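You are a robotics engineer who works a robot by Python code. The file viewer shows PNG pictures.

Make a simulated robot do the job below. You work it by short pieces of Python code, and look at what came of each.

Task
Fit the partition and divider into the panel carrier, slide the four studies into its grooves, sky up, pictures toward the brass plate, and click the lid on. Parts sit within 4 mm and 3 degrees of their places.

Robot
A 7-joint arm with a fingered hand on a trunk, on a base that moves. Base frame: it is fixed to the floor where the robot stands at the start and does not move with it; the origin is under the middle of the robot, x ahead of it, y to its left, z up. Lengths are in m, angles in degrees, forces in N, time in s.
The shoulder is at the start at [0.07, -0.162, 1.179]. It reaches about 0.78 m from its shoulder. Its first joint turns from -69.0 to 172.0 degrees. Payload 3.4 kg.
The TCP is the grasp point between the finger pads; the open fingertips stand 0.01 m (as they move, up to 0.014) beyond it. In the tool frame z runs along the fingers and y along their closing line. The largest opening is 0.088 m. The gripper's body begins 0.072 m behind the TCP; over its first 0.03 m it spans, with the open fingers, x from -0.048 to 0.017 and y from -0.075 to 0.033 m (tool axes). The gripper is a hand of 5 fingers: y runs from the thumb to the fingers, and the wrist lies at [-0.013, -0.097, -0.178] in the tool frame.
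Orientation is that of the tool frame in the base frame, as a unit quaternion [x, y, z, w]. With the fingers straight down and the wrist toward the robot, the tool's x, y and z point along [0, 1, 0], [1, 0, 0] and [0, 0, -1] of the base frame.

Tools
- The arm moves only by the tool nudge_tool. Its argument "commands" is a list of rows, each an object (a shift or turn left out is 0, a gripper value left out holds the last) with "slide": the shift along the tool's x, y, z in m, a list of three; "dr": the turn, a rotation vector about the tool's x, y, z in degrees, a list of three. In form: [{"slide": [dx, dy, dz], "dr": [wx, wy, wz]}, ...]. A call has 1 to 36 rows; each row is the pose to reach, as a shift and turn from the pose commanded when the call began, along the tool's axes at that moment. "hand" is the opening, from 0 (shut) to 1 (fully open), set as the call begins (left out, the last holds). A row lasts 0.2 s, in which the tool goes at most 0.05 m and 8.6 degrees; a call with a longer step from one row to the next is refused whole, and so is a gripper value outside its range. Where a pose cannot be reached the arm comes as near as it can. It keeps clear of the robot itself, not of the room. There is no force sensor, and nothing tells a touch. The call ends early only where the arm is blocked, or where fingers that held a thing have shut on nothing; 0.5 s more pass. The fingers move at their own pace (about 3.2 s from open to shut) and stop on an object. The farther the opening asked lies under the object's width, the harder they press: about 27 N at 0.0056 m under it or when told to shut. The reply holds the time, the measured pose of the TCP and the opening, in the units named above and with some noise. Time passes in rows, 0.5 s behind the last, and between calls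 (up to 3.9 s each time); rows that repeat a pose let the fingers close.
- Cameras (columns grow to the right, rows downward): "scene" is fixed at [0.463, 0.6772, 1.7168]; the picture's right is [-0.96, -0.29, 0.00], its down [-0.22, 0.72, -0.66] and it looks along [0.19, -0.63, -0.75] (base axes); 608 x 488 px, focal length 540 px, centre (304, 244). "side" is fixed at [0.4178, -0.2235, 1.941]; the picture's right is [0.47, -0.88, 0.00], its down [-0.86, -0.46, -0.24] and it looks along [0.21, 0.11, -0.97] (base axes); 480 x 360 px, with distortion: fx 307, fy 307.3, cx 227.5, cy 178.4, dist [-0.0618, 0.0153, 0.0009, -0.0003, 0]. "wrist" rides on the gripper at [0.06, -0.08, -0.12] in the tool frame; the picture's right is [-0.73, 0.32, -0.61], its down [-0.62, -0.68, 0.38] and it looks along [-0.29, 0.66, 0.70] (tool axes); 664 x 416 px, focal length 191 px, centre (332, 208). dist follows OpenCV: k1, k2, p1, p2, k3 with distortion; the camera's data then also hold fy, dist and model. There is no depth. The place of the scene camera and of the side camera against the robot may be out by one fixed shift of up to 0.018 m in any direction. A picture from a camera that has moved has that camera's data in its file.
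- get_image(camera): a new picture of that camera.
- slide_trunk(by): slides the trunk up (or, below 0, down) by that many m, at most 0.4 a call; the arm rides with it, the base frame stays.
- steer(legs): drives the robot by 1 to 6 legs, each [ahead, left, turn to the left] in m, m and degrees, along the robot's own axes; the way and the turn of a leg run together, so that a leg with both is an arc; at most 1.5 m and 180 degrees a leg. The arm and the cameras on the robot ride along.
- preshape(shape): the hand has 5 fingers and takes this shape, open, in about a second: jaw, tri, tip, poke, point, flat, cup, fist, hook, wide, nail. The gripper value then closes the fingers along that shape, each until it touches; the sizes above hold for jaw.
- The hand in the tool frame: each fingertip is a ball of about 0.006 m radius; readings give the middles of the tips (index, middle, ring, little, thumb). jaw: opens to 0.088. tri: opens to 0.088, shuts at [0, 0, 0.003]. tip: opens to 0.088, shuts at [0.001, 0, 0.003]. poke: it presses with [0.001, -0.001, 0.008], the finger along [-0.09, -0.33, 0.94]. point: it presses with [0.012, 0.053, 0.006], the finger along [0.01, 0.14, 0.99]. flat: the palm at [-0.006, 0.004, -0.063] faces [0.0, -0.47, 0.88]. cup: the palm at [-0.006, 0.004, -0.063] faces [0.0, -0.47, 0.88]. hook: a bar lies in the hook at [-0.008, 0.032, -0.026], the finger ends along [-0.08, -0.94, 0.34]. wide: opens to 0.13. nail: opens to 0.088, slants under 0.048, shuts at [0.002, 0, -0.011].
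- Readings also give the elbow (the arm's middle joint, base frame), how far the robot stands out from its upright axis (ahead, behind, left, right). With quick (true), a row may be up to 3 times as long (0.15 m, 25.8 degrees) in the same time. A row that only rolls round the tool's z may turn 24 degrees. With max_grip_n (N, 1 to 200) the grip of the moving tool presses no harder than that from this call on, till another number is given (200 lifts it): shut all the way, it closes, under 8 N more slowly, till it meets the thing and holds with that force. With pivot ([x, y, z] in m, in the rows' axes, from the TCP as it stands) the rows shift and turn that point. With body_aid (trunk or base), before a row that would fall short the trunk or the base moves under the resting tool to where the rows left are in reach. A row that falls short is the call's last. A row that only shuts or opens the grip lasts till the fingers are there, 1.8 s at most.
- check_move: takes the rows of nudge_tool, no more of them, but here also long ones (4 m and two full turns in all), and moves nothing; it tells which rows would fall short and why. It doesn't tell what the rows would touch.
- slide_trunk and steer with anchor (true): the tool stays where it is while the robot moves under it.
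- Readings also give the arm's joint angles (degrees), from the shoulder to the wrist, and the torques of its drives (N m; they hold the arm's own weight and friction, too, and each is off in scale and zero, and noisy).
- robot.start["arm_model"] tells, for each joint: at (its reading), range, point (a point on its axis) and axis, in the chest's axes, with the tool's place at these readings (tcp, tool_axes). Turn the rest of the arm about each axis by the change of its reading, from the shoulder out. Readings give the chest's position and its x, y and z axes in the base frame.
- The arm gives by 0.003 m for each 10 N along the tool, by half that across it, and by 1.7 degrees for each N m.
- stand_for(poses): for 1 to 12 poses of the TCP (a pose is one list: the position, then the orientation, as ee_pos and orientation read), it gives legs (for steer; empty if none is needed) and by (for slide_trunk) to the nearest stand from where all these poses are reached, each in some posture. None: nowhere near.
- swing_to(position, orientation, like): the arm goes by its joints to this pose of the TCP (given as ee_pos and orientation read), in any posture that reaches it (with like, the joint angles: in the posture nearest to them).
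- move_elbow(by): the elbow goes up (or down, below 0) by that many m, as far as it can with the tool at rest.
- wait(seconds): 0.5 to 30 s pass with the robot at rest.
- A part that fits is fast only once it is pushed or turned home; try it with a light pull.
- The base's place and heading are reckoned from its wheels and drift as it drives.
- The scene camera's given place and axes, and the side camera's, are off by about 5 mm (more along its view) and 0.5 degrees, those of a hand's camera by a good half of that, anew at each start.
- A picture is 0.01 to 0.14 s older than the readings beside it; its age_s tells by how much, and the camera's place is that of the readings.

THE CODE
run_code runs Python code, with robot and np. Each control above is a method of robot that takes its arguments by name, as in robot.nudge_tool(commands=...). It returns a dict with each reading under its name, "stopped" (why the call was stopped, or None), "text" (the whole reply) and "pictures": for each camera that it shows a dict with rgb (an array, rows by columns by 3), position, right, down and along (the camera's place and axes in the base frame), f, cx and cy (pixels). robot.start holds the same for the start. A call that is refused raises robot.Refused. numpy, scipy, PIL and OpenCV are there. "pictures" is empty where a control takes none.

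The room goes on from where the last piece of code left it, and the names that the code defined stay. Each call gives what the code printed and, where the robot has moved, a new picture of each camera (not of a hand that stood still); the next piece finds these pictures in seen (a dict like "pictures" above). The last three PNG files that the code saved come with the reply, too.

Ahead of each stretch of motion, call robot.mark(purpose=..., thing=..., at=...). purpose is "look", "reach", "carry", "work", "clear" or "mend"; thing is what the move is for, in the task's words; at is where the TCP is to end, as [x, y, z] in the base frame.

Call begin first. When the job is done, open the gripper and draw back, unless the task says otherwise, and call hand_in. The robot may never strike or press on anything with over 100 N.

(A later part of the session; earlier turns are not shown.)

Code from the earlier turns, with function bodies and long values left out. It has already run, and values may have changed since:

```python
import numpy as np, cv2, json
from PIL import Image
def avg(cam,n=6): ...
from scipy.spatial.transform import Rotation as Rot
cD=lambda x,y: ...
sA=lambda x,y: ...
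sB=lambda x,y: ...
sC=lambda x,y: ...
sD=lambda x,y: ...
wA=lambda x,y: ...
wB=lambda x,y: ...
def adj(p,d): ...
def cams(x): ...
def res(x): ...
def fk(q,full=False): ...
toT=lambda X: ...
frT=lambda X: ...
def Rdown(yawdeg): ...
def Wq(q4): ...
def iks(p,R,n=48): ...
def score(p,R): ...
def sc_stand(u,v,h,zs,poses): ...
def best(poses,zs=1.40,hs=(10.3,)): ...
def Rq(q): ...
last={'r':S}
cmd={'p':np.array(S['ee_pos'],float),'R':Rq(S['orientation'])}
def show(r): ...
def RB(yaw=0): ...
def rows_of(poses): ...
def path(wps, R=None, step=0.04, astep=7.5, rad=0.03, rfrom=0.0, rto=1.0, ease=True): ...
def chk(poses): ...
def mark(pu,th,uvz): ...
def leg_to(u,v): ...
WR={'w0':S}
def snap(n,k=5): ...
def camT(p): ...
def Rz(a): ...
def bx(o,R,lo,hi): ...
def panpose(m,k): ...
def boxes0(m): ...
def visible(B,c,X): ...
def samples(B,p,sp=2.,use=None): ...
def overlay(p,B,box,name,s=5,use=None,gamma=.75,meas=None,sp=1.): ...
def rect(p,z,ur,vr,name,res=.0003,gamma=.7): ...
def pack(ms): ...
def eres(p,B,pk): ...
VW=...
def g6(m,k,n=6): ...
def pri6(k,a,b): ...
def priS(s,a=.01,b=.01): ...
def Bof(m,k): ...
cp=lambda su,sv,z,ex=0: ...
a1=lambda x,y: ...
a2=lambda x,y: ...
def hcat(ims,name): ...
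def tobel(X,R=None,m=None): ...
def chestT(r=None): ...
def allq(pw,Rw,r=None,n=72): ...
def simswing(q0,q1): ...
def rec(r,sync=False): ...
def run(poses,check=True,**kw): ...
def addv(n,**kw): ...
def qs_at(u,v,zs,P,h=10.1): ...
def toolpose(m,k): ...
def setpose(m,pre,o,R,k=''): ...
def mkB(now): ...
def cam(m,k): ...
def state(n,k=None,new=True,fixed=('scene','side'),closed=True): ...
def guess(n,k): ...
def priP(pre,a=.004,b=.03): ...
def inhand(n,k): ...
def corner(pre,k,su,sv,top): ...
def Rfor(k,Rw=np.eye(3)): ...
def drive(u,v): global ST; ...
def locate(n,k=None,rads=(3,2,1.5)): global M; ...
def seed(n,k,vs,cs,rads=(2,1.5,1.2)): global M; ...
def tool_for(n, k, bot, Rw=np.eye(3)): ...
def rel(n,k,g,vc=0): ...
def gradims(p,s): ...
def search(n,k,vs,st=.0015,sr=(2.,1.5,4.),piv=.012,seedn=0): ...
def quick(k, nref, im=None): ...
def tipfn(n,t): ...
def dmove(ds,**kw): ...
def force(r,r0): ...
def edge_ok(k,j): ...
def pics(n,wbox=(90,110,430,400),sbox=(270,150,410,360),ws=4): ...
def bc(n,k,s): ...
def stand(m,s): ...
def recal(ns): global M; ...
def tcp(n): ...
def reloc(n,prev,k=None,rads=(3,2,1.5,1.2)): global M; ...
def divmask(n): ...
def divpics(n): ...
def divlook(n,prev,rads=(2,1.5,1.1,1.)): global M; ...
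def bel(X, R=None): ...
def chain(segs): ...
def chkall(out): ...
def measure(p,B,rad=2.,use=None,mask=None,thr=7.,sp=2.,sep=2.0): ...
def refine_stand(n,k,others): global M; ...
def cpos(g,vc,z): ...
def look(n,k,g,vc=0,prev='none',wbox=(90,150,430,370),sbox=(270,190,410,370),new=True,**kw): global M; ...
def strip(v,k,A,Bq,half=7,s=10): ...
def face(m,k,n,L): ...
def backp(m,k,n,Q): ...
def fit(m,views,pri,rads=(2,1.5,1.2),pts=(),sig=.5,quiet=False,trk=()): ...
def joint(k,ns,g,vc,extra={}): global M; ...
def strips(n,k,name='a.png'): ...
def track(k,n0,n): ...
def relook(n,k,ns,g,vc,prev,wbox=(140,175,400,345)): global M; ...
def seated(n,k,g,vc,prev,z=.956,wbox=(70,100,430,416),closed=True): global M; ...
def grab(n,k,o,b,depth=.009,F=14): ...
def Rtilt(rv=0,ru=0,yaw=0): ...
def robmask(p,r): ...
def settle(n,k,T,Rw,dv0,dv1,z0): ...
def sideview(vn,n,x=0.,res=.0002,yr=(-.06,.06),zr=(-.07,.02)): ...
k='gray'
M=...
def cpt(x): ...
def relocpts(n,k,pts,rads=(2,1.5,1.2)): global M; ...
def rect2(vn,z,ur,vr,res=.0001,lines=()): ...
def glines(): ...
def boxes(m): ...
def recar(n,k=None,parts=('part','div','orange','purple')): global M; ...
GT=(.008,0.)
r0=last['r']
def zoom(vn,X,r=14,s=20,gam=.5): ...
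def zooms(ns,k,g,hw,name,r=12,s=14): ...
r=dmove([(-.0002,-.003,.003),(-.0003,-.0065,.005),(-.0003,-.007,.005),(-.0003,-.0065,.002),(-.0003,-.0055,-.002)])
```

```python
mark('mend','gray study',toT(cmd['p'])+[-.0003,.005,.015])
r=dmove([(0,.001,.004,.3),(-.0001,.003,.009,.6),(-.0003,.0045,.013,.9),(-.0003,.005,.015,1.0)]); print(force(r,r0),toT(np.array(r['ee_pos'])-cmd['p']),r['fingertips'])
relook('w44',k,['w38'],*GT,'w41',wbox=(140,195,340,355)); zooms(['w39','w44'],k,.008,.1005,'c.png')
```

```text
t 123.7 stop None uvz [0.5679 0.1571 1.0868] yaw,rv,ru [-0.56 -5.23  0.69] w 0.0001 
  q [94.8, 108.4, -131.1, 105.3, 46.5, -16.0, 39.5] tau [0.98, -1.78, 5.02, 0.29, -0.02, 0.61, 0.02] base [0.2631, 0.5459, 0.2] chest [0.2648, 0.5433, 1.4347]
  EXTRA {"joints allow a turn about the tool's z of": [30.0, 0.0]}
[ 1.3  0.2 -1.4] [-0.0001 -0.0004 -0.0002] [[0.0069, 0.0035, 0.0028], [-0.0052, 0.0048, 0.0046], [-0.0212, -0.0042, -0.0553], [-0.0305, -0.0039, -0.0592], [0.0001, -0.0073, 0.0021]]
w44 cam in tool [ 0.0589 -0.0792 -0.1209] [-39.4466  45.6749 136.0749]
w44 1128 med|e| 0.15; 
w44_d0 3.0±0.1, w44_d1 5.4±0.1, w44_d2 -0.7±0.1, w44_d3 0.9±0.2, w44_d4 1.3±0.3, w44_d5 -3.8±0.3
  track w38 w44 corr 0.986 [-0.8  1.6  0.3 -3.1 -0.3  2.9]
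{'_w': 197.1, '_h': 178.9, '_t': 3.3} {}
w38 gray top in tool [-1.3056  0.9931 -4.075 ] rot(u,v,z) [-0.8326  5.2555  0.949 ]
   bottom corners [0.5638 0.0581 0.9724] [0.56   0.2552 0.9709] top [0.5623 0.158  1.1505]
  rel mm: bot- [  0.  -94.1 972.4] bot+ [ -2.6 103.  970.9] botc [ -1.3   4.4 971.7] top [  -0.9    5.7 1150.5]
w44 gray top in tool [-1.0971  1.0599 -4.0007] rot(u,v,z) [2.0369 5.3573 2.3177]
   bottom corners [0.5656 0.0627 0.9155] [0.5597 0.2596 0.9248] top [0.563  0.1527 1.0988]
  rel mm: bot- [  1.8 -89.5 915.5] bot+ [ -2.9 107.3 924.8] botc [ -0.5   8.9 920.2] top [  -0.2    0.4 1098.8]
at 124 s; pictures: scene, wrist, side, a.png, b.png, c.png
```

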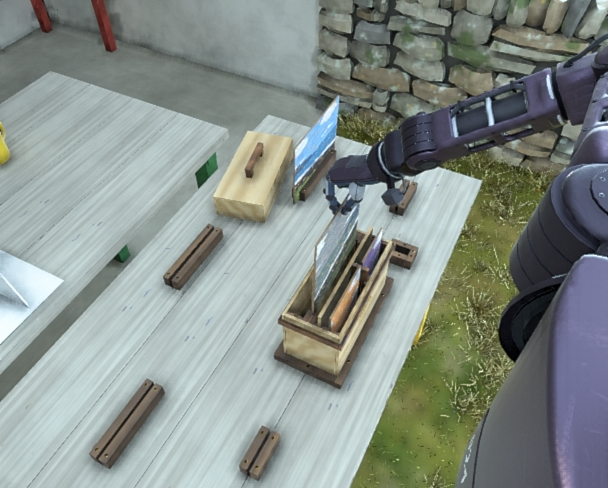

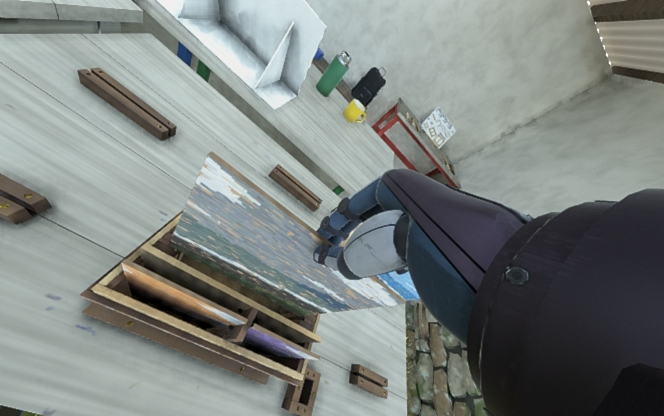

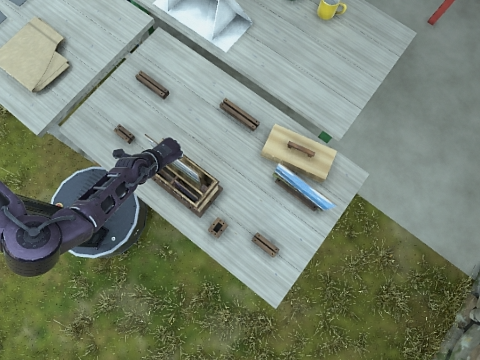

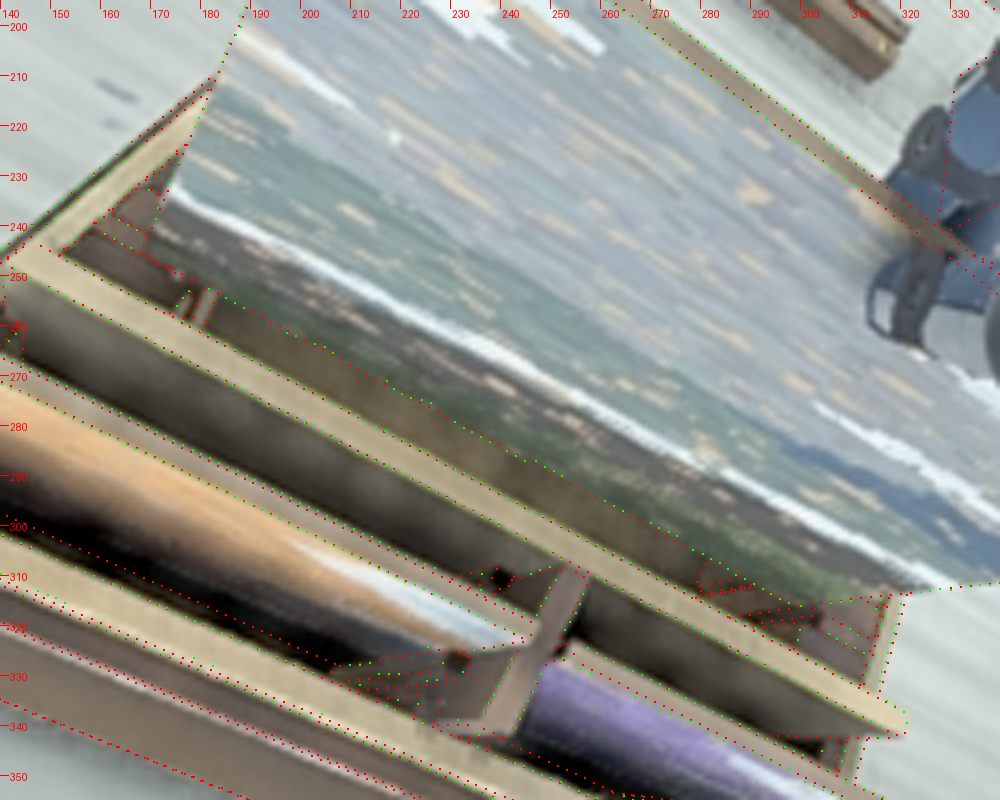

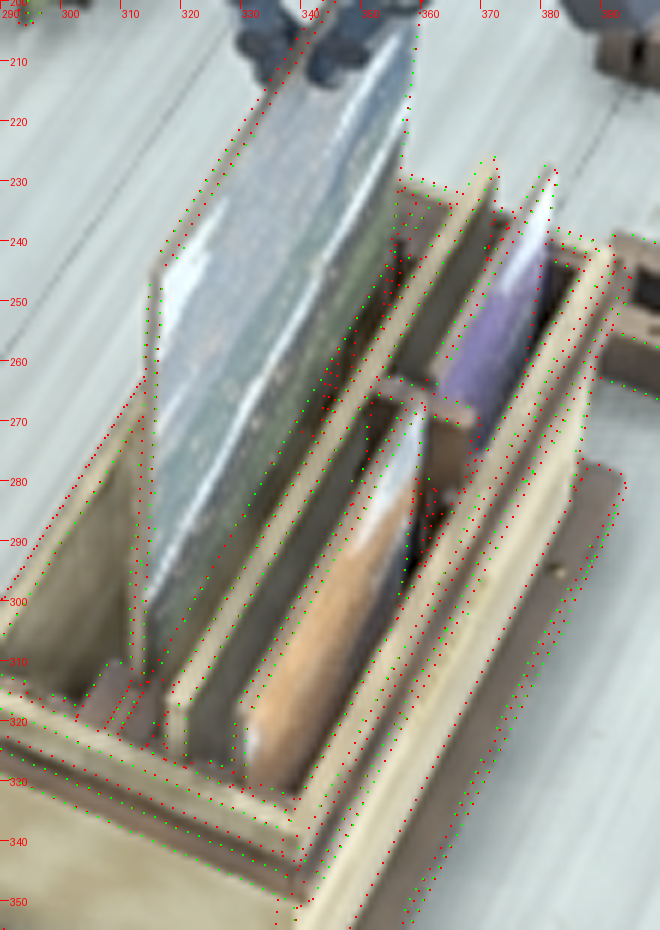

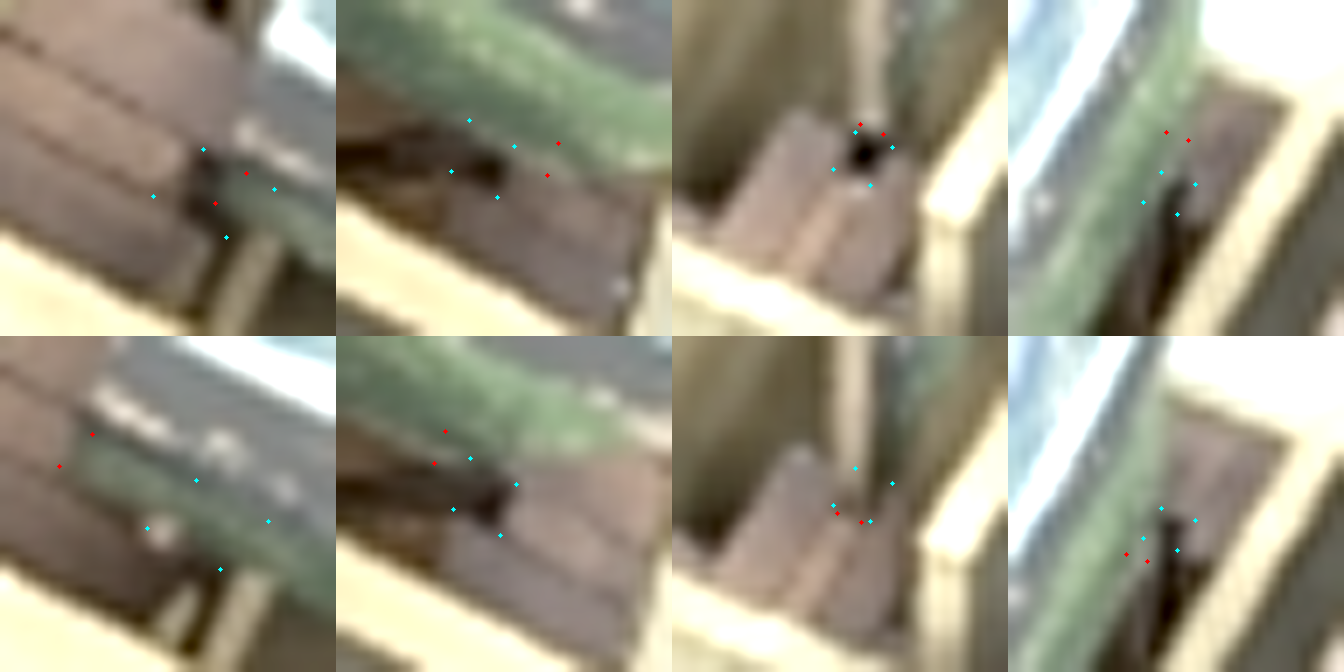

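```python
mark('mend','gray study',toT(cmd['p'])+[.0007,-.0045,-.001])
r=dmove([(.0007*t,-.0045*t,-.001*t,-1.35*t,0,-1.4*t) for t in(.3,.65,1)]); r1=r; print(toT(np.array(r['ee_pos'])-cmd['p']),r['fingertips'])
relook('w45',k,['w38'],*GT,'w41',wbox=(140,195,340,355)); zooms(['w39','w45'],k,.008,.1005,'c.png')
```

```text
t 124.6 stop None uvz [0.5679 0.1523 1.0857] yaw,rv,ru [-2.1  -5.34 -0.84] w 0.0001 
  q [100.6, 109.9, -134.5, 105.7, 44.1, -19.3, 39.8] tau [1.25, -1.95, 4.65, 1.11, -0.19, 0.43, 0.05] base [0.2631, 0.5459, 0.2] chest [0.2646, 0.5432, 1.4351]
  EXTRA {"joints allow a turn about the tool's z of": [140.0, 0.0]}
[-0.0007 -0.0007 -0.0003] [[0.0094, 0.0048, 0.0037], [-0.0101, 0.0042, 0.0033], [-0.0212, -0.0042, -0.0553], [-0.0305, -0.0039, -0.0592], [0.0013, -0.0057, 0.0021]]
w45 cam in tool [ 0.059  -0.078  -0.1208] [-39.344  45.731 136.142]
w45 1205 med|e| 0.20; 
w45_d0 1.7±0.1, w45_d1 5.3±0.1, w45_d2 -0.7±0.1, w45_d3 1.1±0.2, w45_d4 1.5±0.4, w45_d5 2.0±0.3
  track w38 w45 corr 0.988 [ -0.2   1.    0.4  -0.5  -1.3 -10.6]
{'_w': 197.4, '_h': 178.7, '_t': 3.3} {}
w38 gray top in tool [-1.4159  1.0706 -3.9616] rot(u,v,z) [-0.8295  5.2576  0.9719]
   bottom corners [0.5639 0.0579 0.9725] [0.56   0.2553 0.971 ] top [0.5624 0.1579 1.1504]
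  rel mm: bot- [  0.1 -94.4 972.5] bot+ [ -2.6 103.  971. ] botc [ -1.2   4.3 971.7] top [  -0.8    5.6 1150.4]
w45 gray top in tool [-0.047   1.3799 -3.5097] rot(u,v,z) [ 1.29    4.8026 -3.7944]
   bottom corners [0.5561 0.0545 0.9169] [0.5754 0.2509 0.9203] top [0.5637 0.1498 1.0972]
  rel mm: bot- [ -7.7 -97.7 916.9] bot+ [ 12.8  98.6 920.3] botc [  2.6   0.4 918.6] top [   0.5   -2.5 1097.2]
at 125 s; pictures: scene, wrist, side, a.png, b.png, c.png
```

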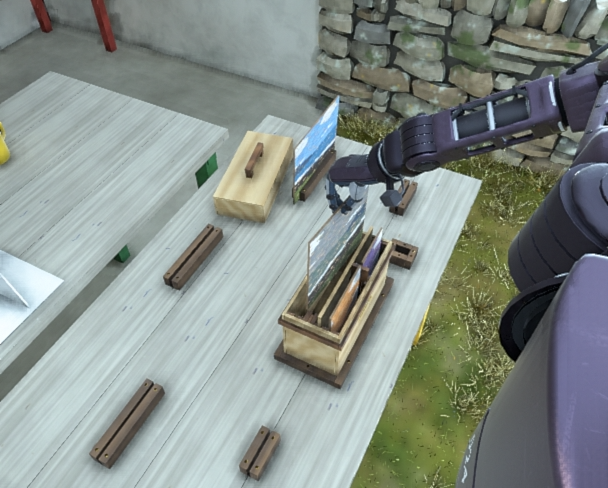

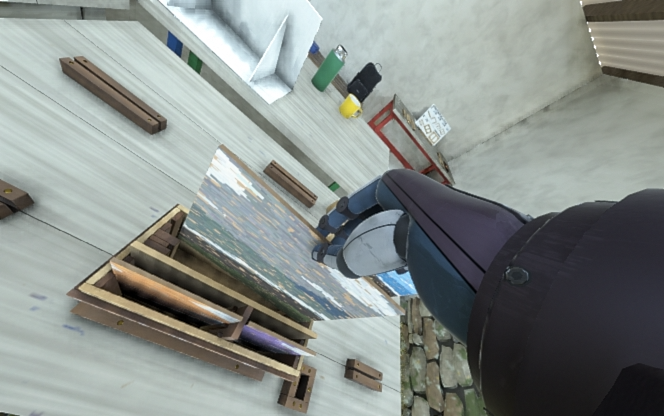

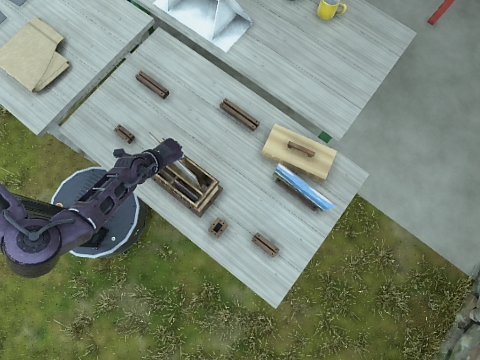

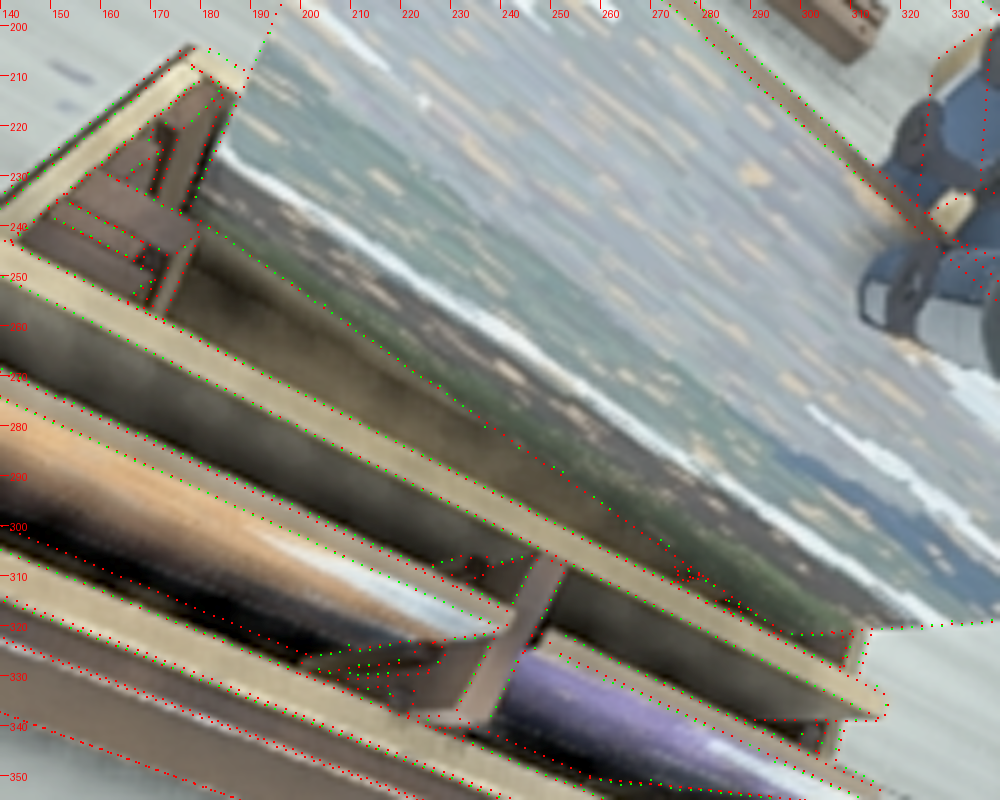

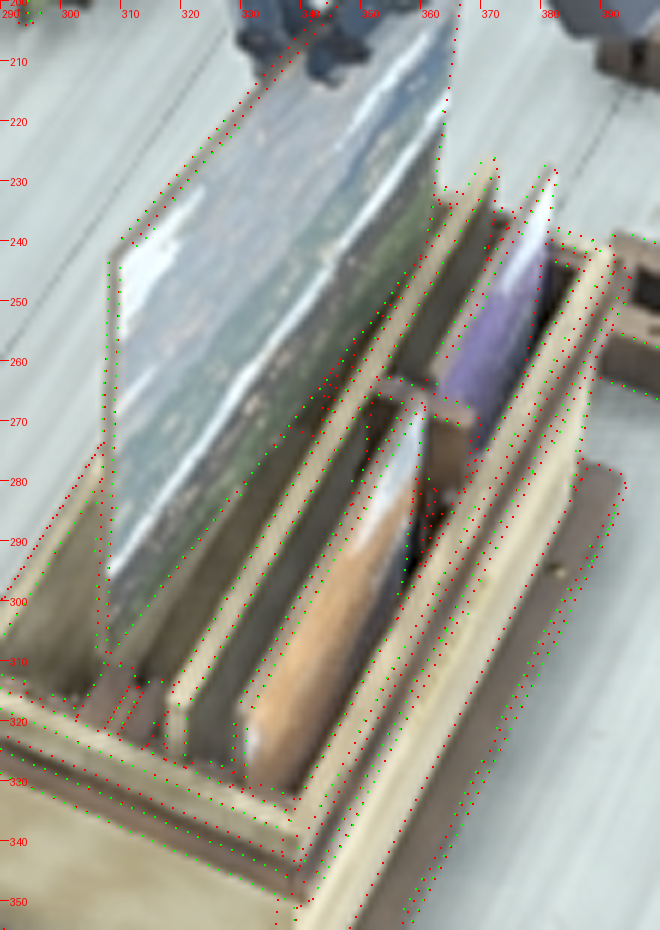

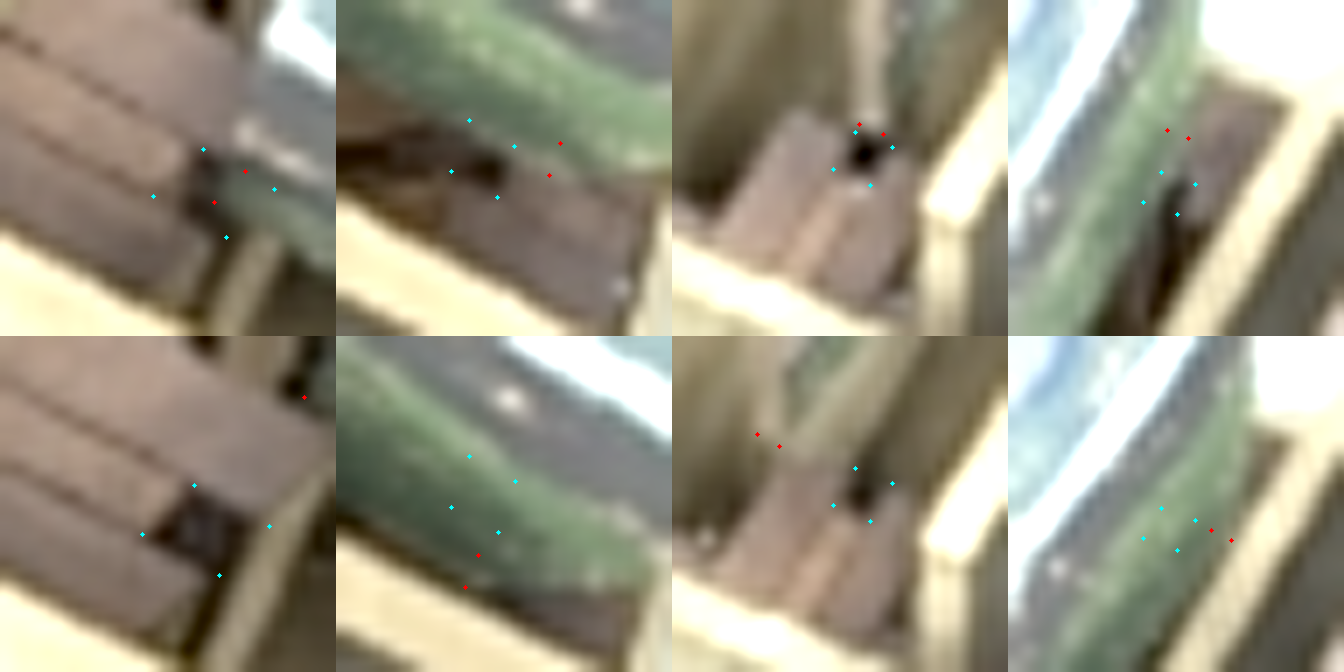

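```python
for kk in('part','orange','purple','gray'):
    for key in [a[:-2] for a in M if a.startswith(kk+'@') and a.endswith('_z')]:
        nn=key.split('@')[1]; t,Rt=toolpose(M,nn); o_,R_=panpose(M,key); ft=np.array(WR[nn]['fingertips'])*1e3
        print('%-11s'%key,'t',WR[nn].get('time',WR[nn].get('t')),'hand',Rot.from_matrix(Rt@Rdown(0).T).as_rotvec(degrees=True).round(1),'inhand',Rot.from_matrix(Rdown(0)@Rt.T@R_).as_rotvec(degrees=True).round(1),(Rt.T@(o_-t)*1e3).round(1),ft[0],ft[1],ft[4])
ims=[cv2.resize(VW[nn]['p']['rgb'][195:285,295:375],None,fx=5,fy=5,interpolation=cv2.INTER_CUBIC) for nn in('w39','w41','w42','w44','w45')]
ims.append(cv2.resize(avg('wrist',3)['rgb'][195:285,295:375],None,fx=5,fy=5,interpolation=cv2.INTER_CUBIC))
Image.fromarray((255*(np.vstack([np.hstack(ims[:3]),np.hstack(ims[3:])])/255.)**.6).astype(np.uint8)).save('a.png')
print(last['r']['text'])
```

```text
part@w5     t 20.4 hand [ 0. -0.  0.] inhand [ 0.  -1.2  0.2] [ 2.   3.  -2.7] [6.9 6.5 4.7] [-7.7  6.4  3.4] [-0.5 -4.7  3.1]
part@w6     t 21.5 hand [0.  0.1 0. ] inhand [-2.2  0.9  1.6] [ 2.5  3.1 -1.9] [8.5 6.6 4.2] [-7.7  6.4  3.4] [-0.5 -4.7  3.1]
part@w7     t 26.4 hand [ 2.2 -0.5 -0.9] inhand [-1.6  0.5  5.1] [ 1.8  2.3 -2. ] [7.4 6.6 4.3] [-8.5  6.8  4. ] [-1.4 -4.7  3.1]
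part@w8     t 27.8 hand [ 1.8 -0.5 -4.7] inhand [-0.3  0.1 11.1] [ 2.7  2.8 -1.5] [7.2 5.4 4. ] [-4.6  8.2  4.5] [-1.4 -4.7  3.1]
part@w9     t 28.9 hand [  0.4   0.2 -11. ] inhand [-0.8  0.2  5.8] [ 2.1  2.6 -1.7] [7.6 6.  3.6] [-8.   8.5  4.8] [-1.1 -6.   3. ]
part@w10    t 30.4 hand [  0.3   0.1 -11.1] inhand [-0.9  0.2  6.3] [ 1.7  2.1 -1.8] [6.6 5.7 3.3] [-8.   8.5  4.8] [-1.1 -6.   3. ]
part@w11    t 31.9 hand [ 0.6 -0.2 -6. ] inhand [-0.7  0.2  6.2] [ 2.1  2.9 -1.7] [6.6 5.7 3.3] [-8.   8.5  4.8] [-1.1 -6.   3. ]
part@w12    t 33.1 hand [ 0.7 -0.1 -6. ] inhand [-1.7 -0.3  6.1] [ 2.4  2.8 -1.8] [6.6 5.7 3.3] [-8.   8.5  4.8] [-1.1 -6.   3. ]
part@w13    t 33.9 hand [ 0.7 -0.3 -5.9] inhand [-2.6  0.4  6. ] [ 3.3  1.9 -2.2] [8.4 6.  3. ] [-8.4  7.1  3.8] [ 0.4 -5.1  2.6]
part@w14    t 34.7 hand [ 0.6 -0.1 -6.1] inhand [-1.1 -0.1  6.5] [ 2.2  1.9 -1.8] [6.7 5.1 2.7] [-9.1  7.9  3.4] [-0.1 -6.4  3. ]
part@w15    t 35.7 hand [ 0.9 -0.5 -7.1] inhand [-1.   0.3  6.9] [ 2.1  2.  -1.8] [6.7 5.1 2.7] [-9.1  7.9  3.4] [-0.1 -6.4  3. ]
part@w16    t 37.8 hand [ 0.9 -0.3 -6.7] inhand [-0.8  1.6  7.1] [ 1.7  0.9 -3.9] [8.1 4.9 3.3] [-3.3  7.   4.2] [-0.5 -6.   2.7]
part@w17    t 38.7 hand [ 0.9 -0.5 -6.8] inhand [-0.8  0.6  7.2] [ 1.9  2.9 -2.7] [8.1 4.9 3.3] [-3.3  7.   4.2] [-0.5 -6.   2.7]
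orange@w25  t 72.8 hand [-0.1  0.2  0.1] inhand [ 0.1  5.3 -3.7] [-3.8 -0.6 -3.7] [7.  2.9 4. ] [-7.9  4.   3.6] [-0.6 -7.4  1.5]
orange@w26  t 74.6 hand [ 0.1 -5.2  3.4] inhand [2.6 5.4 1. ] [-3.3 -0.2 -3.1] [7.  2.9 4. ] [-7.9  4.   3.6] [-0.1 -7.7  1.9]
orange@w27  t 76.0 hand [-2.6 -5.2 -0.5] inhand [3.4 5.8 1. ] [-4.1  0.6 -1.9] [7.  2.9 4. ] [-7.9  4.   3.6] [-0.1 -7.7  1.9]
orange@w28  t 76.7 hand [-3.5 -5.8 -0.8] inhand [3.3 5.4 0.6] [-3.3 -0.3 -3.2] [7.  2.9 4. ] [-7.9  4.   3.6] [-0.1 -7.7  1.9]
orange@w29  t 77.8 hand [-3.6 -5.7 -0.6] inhand [3.3 5.1 1.7] [-3.  -0.1 -2.9] [7.  2.9 4. ] [-6.9  4.   2.6] [-0.1 -7.7  1.9]
orange@w30  t 80.3 hand [-3.7 -6.  -1.1] inhand [3.7 6.  1.4] [-3.8  1.8 -2.2] [7.  2.9 4. ] [-6.9  4.   2.6] [-0.1 -7.7  1.9]
purple@w32  t 93.5 hand [-0.2 -4.1  0.2] inhand [-0.8  6.2  1.4] [-3.7  1.5 -5.1] [7.  4.  5.1] [-7.3  5.5  4.4] [-0.4 -6.4  1.7]
purple@w33  t 96.0 hand [ 1.  -6.1 -1.9] inhand [-0.9  6.3  1.7] [-3.9  1.5 -4.8] [7.  4.  5.1] [-7.3  5.5  4.4] [-0.5 -7.2  1.7]
purple@w34  t 97.2 hand [ 1.  -6.1 -1.9] inhand [-1.   6.4  1.6] [-3.8  1.6 -4.6] [7.  4.  5.1] [-7.3  5.5  4.4] [-0.5 -7.2  1.7]
purple@w35  t 99.7 hand [ 1.  -6.2 -1.8] inhand [-1.   6.4  1.6] [-3.8  1.6 -4.6] [8.7 3.3 2.8] [-7.3  5.5  4.4] [-0.5 -7.2  1.7]
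purple@w36  t 101.1 hand [ 0.8 -6.2 -1.9] inhand [-0.9  6.2  1.7] [-4.3  5.3 -6. ] [ 7.  12.9  2. ] [-8.2 10.4  1.5] [ -0.1 -13.    2.4]
gray@w38    t 115.8 hand [ 0.5 -5.1  0.2] inhand [-0.8  5.3  1. ] [-1.4  1.1 -4. ] [7.8 3.8 3.8] [-8.2  4.9  2.8] [-0.3 -6.9  2.4]
gray@w39    t 117.4 hand [ 0.5 -5.1 -0.5] inhand [-1.3  5.   1.3] [-1.3  1.  -4.1] [7.4 3.5 3.4] [-8.2  4.9  2.8] [-0.3 -6.9  2.4]
gray@w40    t 118.6 hand [ 0.5 -5.3 -1.1] inhand [0.  5.2 1.9] [-2.   1.1 -4.6] [5.3 4.7 3. ] [-7.7  4.5  3.7] [-1.9 -7.6  2.6]
gray@w41    t 119.5 hand [ 0.5 -5.3 -1.6] inhand [-0.5  5.2  2.4] [-1.3  1.1 -4. ] [5.3 4.7 3. ] [-5.6  5.   2.8] [-1.3 -6.5  2.2]
gray@w42    t 120.9 hand [ 0.4 -5.5 -1.6] inhand [0.9 5.8 1.4] [-2.3  1.8 -4.8] [8.2 5.  3.1] [-10.6   4.7   3.5] [-0.6 -5.6  2. ]
gray@w43    t 122.4 hand [ 0.5 -5.3 -1.6] inhand [3.9 5.3 0.6] [-3.3  1.4 -4.3] [6.9 3.5 2.8] [-10.6   4.7   3.5] [-2.6 -7.3  2.1]
gray@w44    t 123.7 hand [ 0.7 -5.2 -0.7] inhand [2.  5.4 2.3] [-1.1  1.1 -4. ] [6.9 3.5 2.8] [-5.2  4.8  4.6] [ 0.1 -7.3  2.1]
gray@w45    t 124.6 hand [-0.6 -5.4 -1.9] inhand [ 1.3  4.8 -3.8] [-0.   1.4 -3.5] [9.4 4.8 3.7] [-10.1   4.2   3.3] [ 1.3 -5.7  2.1]
t: 124.6
ee_pos: [0.586, 0.0483, 1.0857]
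orientation: [0.778, 0.626, 0.025, 0.04]
width: 0.0001
shape: tri
fingertips: [[0.0094, 0.0048, 0.0037], [-0.0101, 0.0042, 0.0033], [-0.0212, -0.0042, -0.0553], [-0.0305, -0.0039, -0.0592], [0.0013, -0.0057, 0.0021]]
joint angles: [100.6, 109.9, -134.5, 105.7, 44.1, -19.3, 39.8]
joint torques: [1.25, -1.95, 4.65, 1.11, -0.19, 0.43, 0.05]
elbow: [0.2553, 0.0877, 1.4002]
joints allow a turn about the tool's z of: [140.0, 0.0]
trunk travel left (down, up): [-0.921, 0.019]
robot x, y, heading: [0.2631, 0.5459, 0.2]
stands out: [0.354, 0.261, 0.261, 0.552]
chest position: [0.2646, 0.5432, 1.4351]
chest axes: [[1.0, 0.0033, 0.0004], [-0.0033, 1.0, 0.0028], [-0.0004, -0.0028, 1.0]]
at 125 s; pictures: a.png
```

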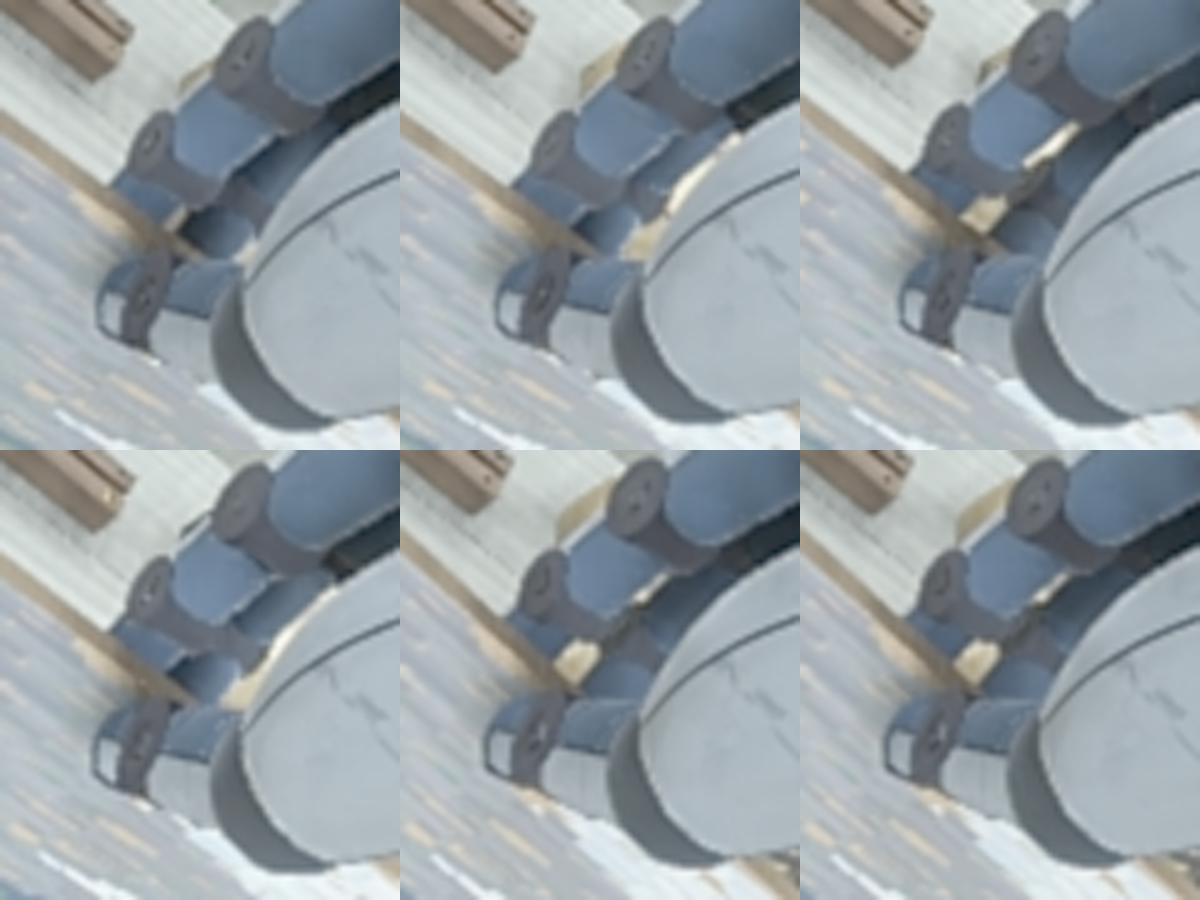

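```python
r=rec(robot.wait(seconds=.8)); print(r['fingertips'])
relook('w46',k,['w38'],*GT,'w45',wbox=(140,195,340,355)); zooms(['w45','w46'],k,.008,.1005,'c.png')
```

```text
t 125.4 stop None uvz [0.5679 0.1523 1.0857] yaw,rv,ru [-2.1  -5.34 -0.84] w 0.0002 
  q [100.6, 110.0, -134.5, 105.7, 44.0, -19.3, 39.8] tau [0.89, -2.53, 4.87, 0.84, -0.15, 0.53, 0.03] base [0.2631, 0.5459, 0.2] chest [0.2647, 0.5432, 1.4351]
[[0.0066, 0.0051, 0.003], [-0.0095, 0.0043, 0.0029], [-0.0212, -0.0042, -0.0553], [-0.0305, -0.0039, -0.0592], [0.0003, -0.0069, 0.0014]]
w46 cam in tool [ 0.0591 -0.0779 -0.1208] [-39.3646  45.7303 136.1037]
w46 1186 med|e| 0.17; 
w46_d0 2.0±0.1, w46_d1 5.4±0.1, w46_d2 -0.6±0.1, w46_d3 0.8±0.2, w46_d4 0.8±0.4, w46_d5 0.5±0.3
  track w38 w46 corr 0.988 [-0.7 -0.8  0.9 -0.  -0.4  0.5]
{'_w': 197.3, '_h': 178.5, '_t': 3.3} {}
w38 gray top in tool [-1.3601  1.0623 -3.961 ] rot(u,v,z) [-0.841   5.2713  0.9657]
   bottom corners [0.5639 0.058  0.9727] [0.56   0.2552 0.9712] top [0.5624 0.158  1.1504]
  rel mm: bot- [  0.1 -94.3 972.7] bot+ [ -2.6 103.  971.2] botc [ -1.3   4.3 971.9] top [  -0.8    5.7 1150.4]
w46 gray top in tool [-0.7967  1.125  -3.9629] rot(u,v,z) [ 1.1809  4.7687 -3.5889]
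   bottom corners [0.5567 0.0532 0.918 ] [0.5755 0.2496 0.9208] top [0.5638 0.149  1.0978]
  rel mm: bot- [ -7.2 -99.1 918. ] bot+ [ 12.9  97.2 920.8] botc [  2.8  -0.9 919.4] top [   0.5   -3.3 1097.8]
at 125 s; pictures: scene, wrist, side, a.png, b.png, c.png
```

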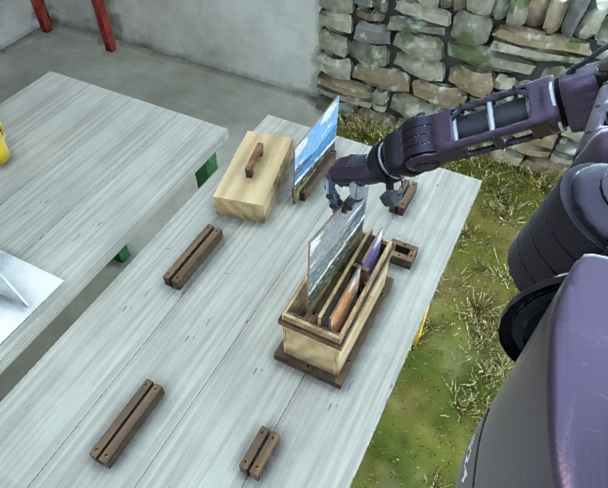

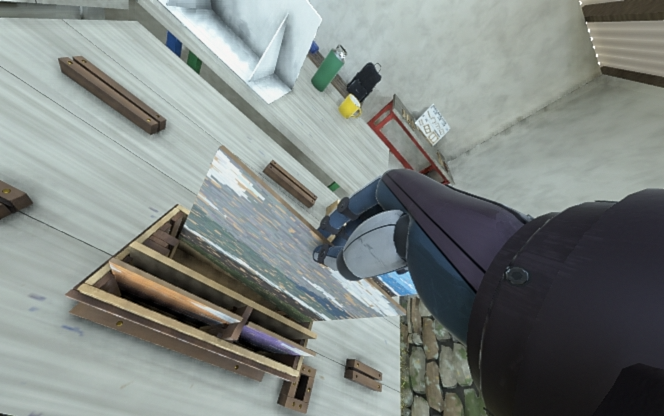

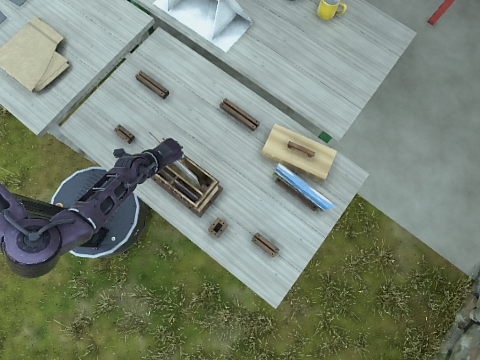

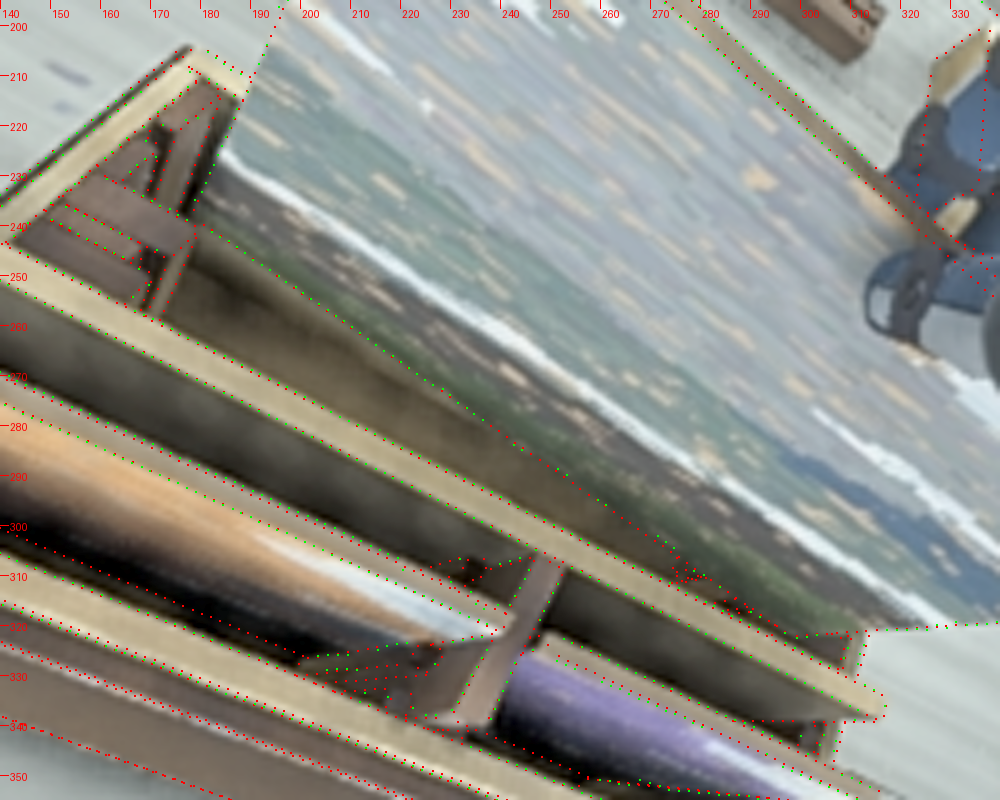

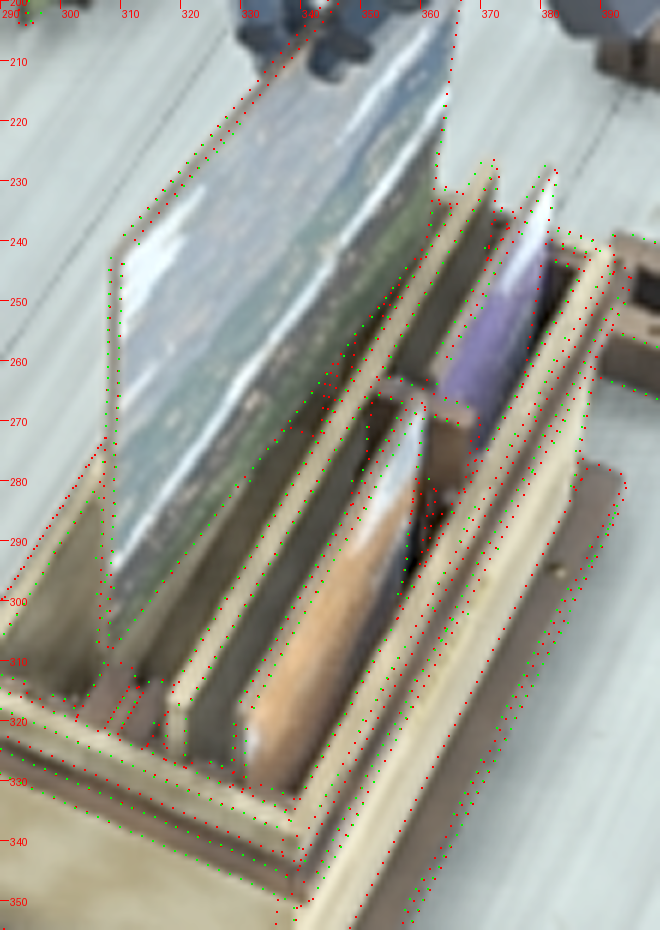

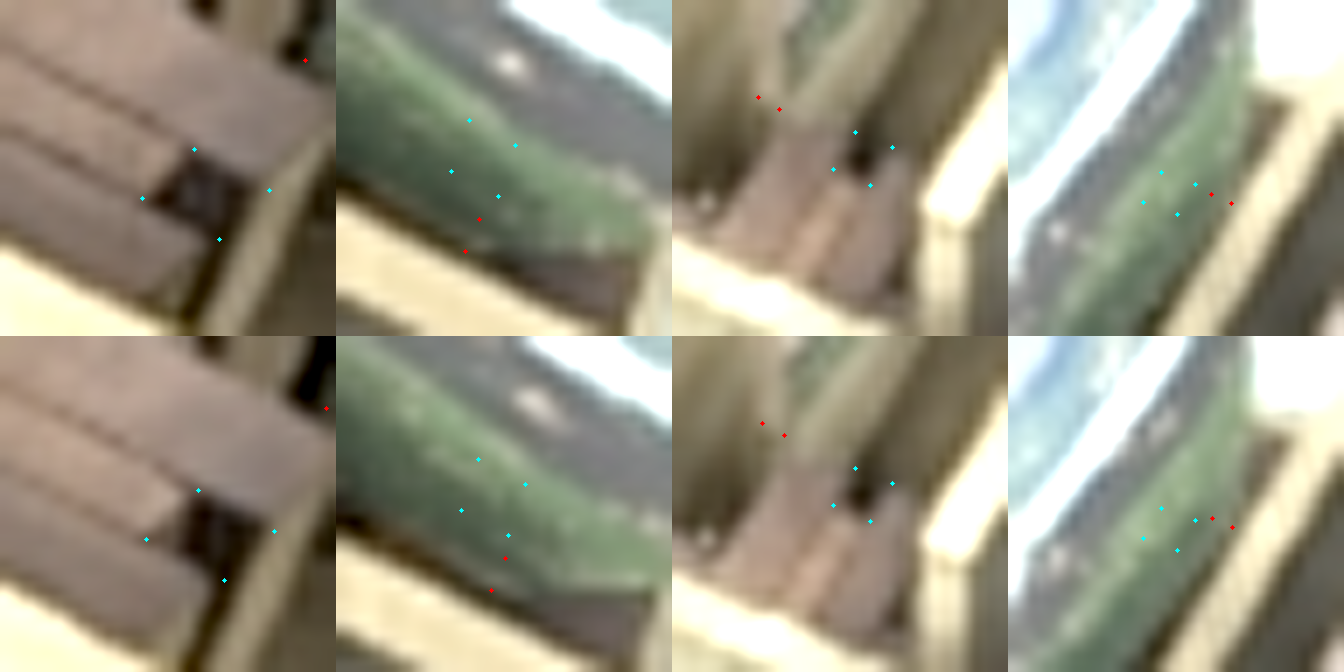

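```python
mark('mend','gray study',toT(cmd['p'])+[-.0012,.001,.001])
o_,R_=panpose(M,'gray@w46'); Rw=Rot.from_euler('x',.8,degrees=True).as_matrix()
p1,R1=tool_for('w46',k,(.0081,-.0002,.9205),Rw); print(toT(p1-cmd['p']))
rv=Rot.from_matrix(R1@cmd['R'].T).as_rotvec(); p0,R0=cmd['p'].copy(),cmd['R'].copy()
r=run([(p0+(p1-p0)*min(1,2*t),Rot.from_rotvec(rv*t).as_matrix()@R0) for t in(.08,.24,.42,.6,.78,.93,1)]); r1=r; print(toT(np.array(r['ee_pos'])-cmd['p']),r['fingertips'])
relook('w47',k,['w38'],*GT,'w39',wbox=(140,195,340,355)); zooms(['w39','w47'],k,.008,.1005,'c.png')
```

```text
[-0.0005  0.0005  0.0011]
t 127.0 stop None uvz [0.5665 0.152  1.0894] yaw,rv,ru [ 3.55 -4.87 -0.47] w 0.0001 
  q [87.8, 106.4, -126.3, 103.3, 54.7, -12.3, 29.8] tau [1.22, 0.07, 4.56, -0.03, -0.02, 0.62, -0.05] base [0.2631, 0.5459, 0.2] chest [0.2648, 0.5432, 1.4351]
  EXTRA {"joints allow a turn about the tool's z of": [150.0, 0.0]}
[-0.0015 -0.0015  0.0022] [[0.0063, 0.0055, 0.0028], [-0.0075, 0.0047, 0.0042], [-0.0212, -0.0042, -0.0553], [-0.0305, -0.0039, -0.0592], [-0.0008, -0.0069, 0.0025]]
w47 cam in tool [ 0.0577 -0.0766 -0.1184] [-39.2912  45.5438 136.1563]
w47 1060 med|e| 0.19; 
w47_d0 2.2±0.1, w47_d1 6.4±0.1, w47_d2 -0.1±0.1, w47_d3 0.2±0.2, w47_d4 0.5±0.2, w47_d5 -2.1±0.3
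  track w38 w47 corr 0.987 [-0.6 -0.8  0.4  2.6  0.6  5.5]
{'_w': 197.0, '_h': 178.9, '_t': 3.3} {}
w38 gray top in tool [-1.191   0.9716 -4.0811] rot(u,v,z) [-0.891   5.2417  0.9212]
   bottom corners [0.5638 0.0581 0.9724] [0.5601 0.2551 0.9708] top [0.5623 0.1581 1.1505]
  rel mm: bot- [ -0.  -94.2 972.4] bot+ [ -2.5 102.8 970.8] botc [ -1.3   4.3 971.6] top [  -0.9    5.8 1150.5]
w47 gray top in tool [-1.7951  0.9528 -4.002 ] rot(u,v,z) [ 2.7841  5.2498 -0.4522]
   bottom corners [0.5673 0.0555 0.9172] [0.5565 0.2521 0.9245] top [0.5638 0.1473 1.0996]
  rel mm: bot- [  3.5 -96.8 917.2] bot+ [ -6.1  99.9 924.5] botc [ -1.3   1.6 920.8] top [   0.5   -5.  1099.6]
at 127 s; pictures: scene, wrist, side, a.png, b.png, c.png
```

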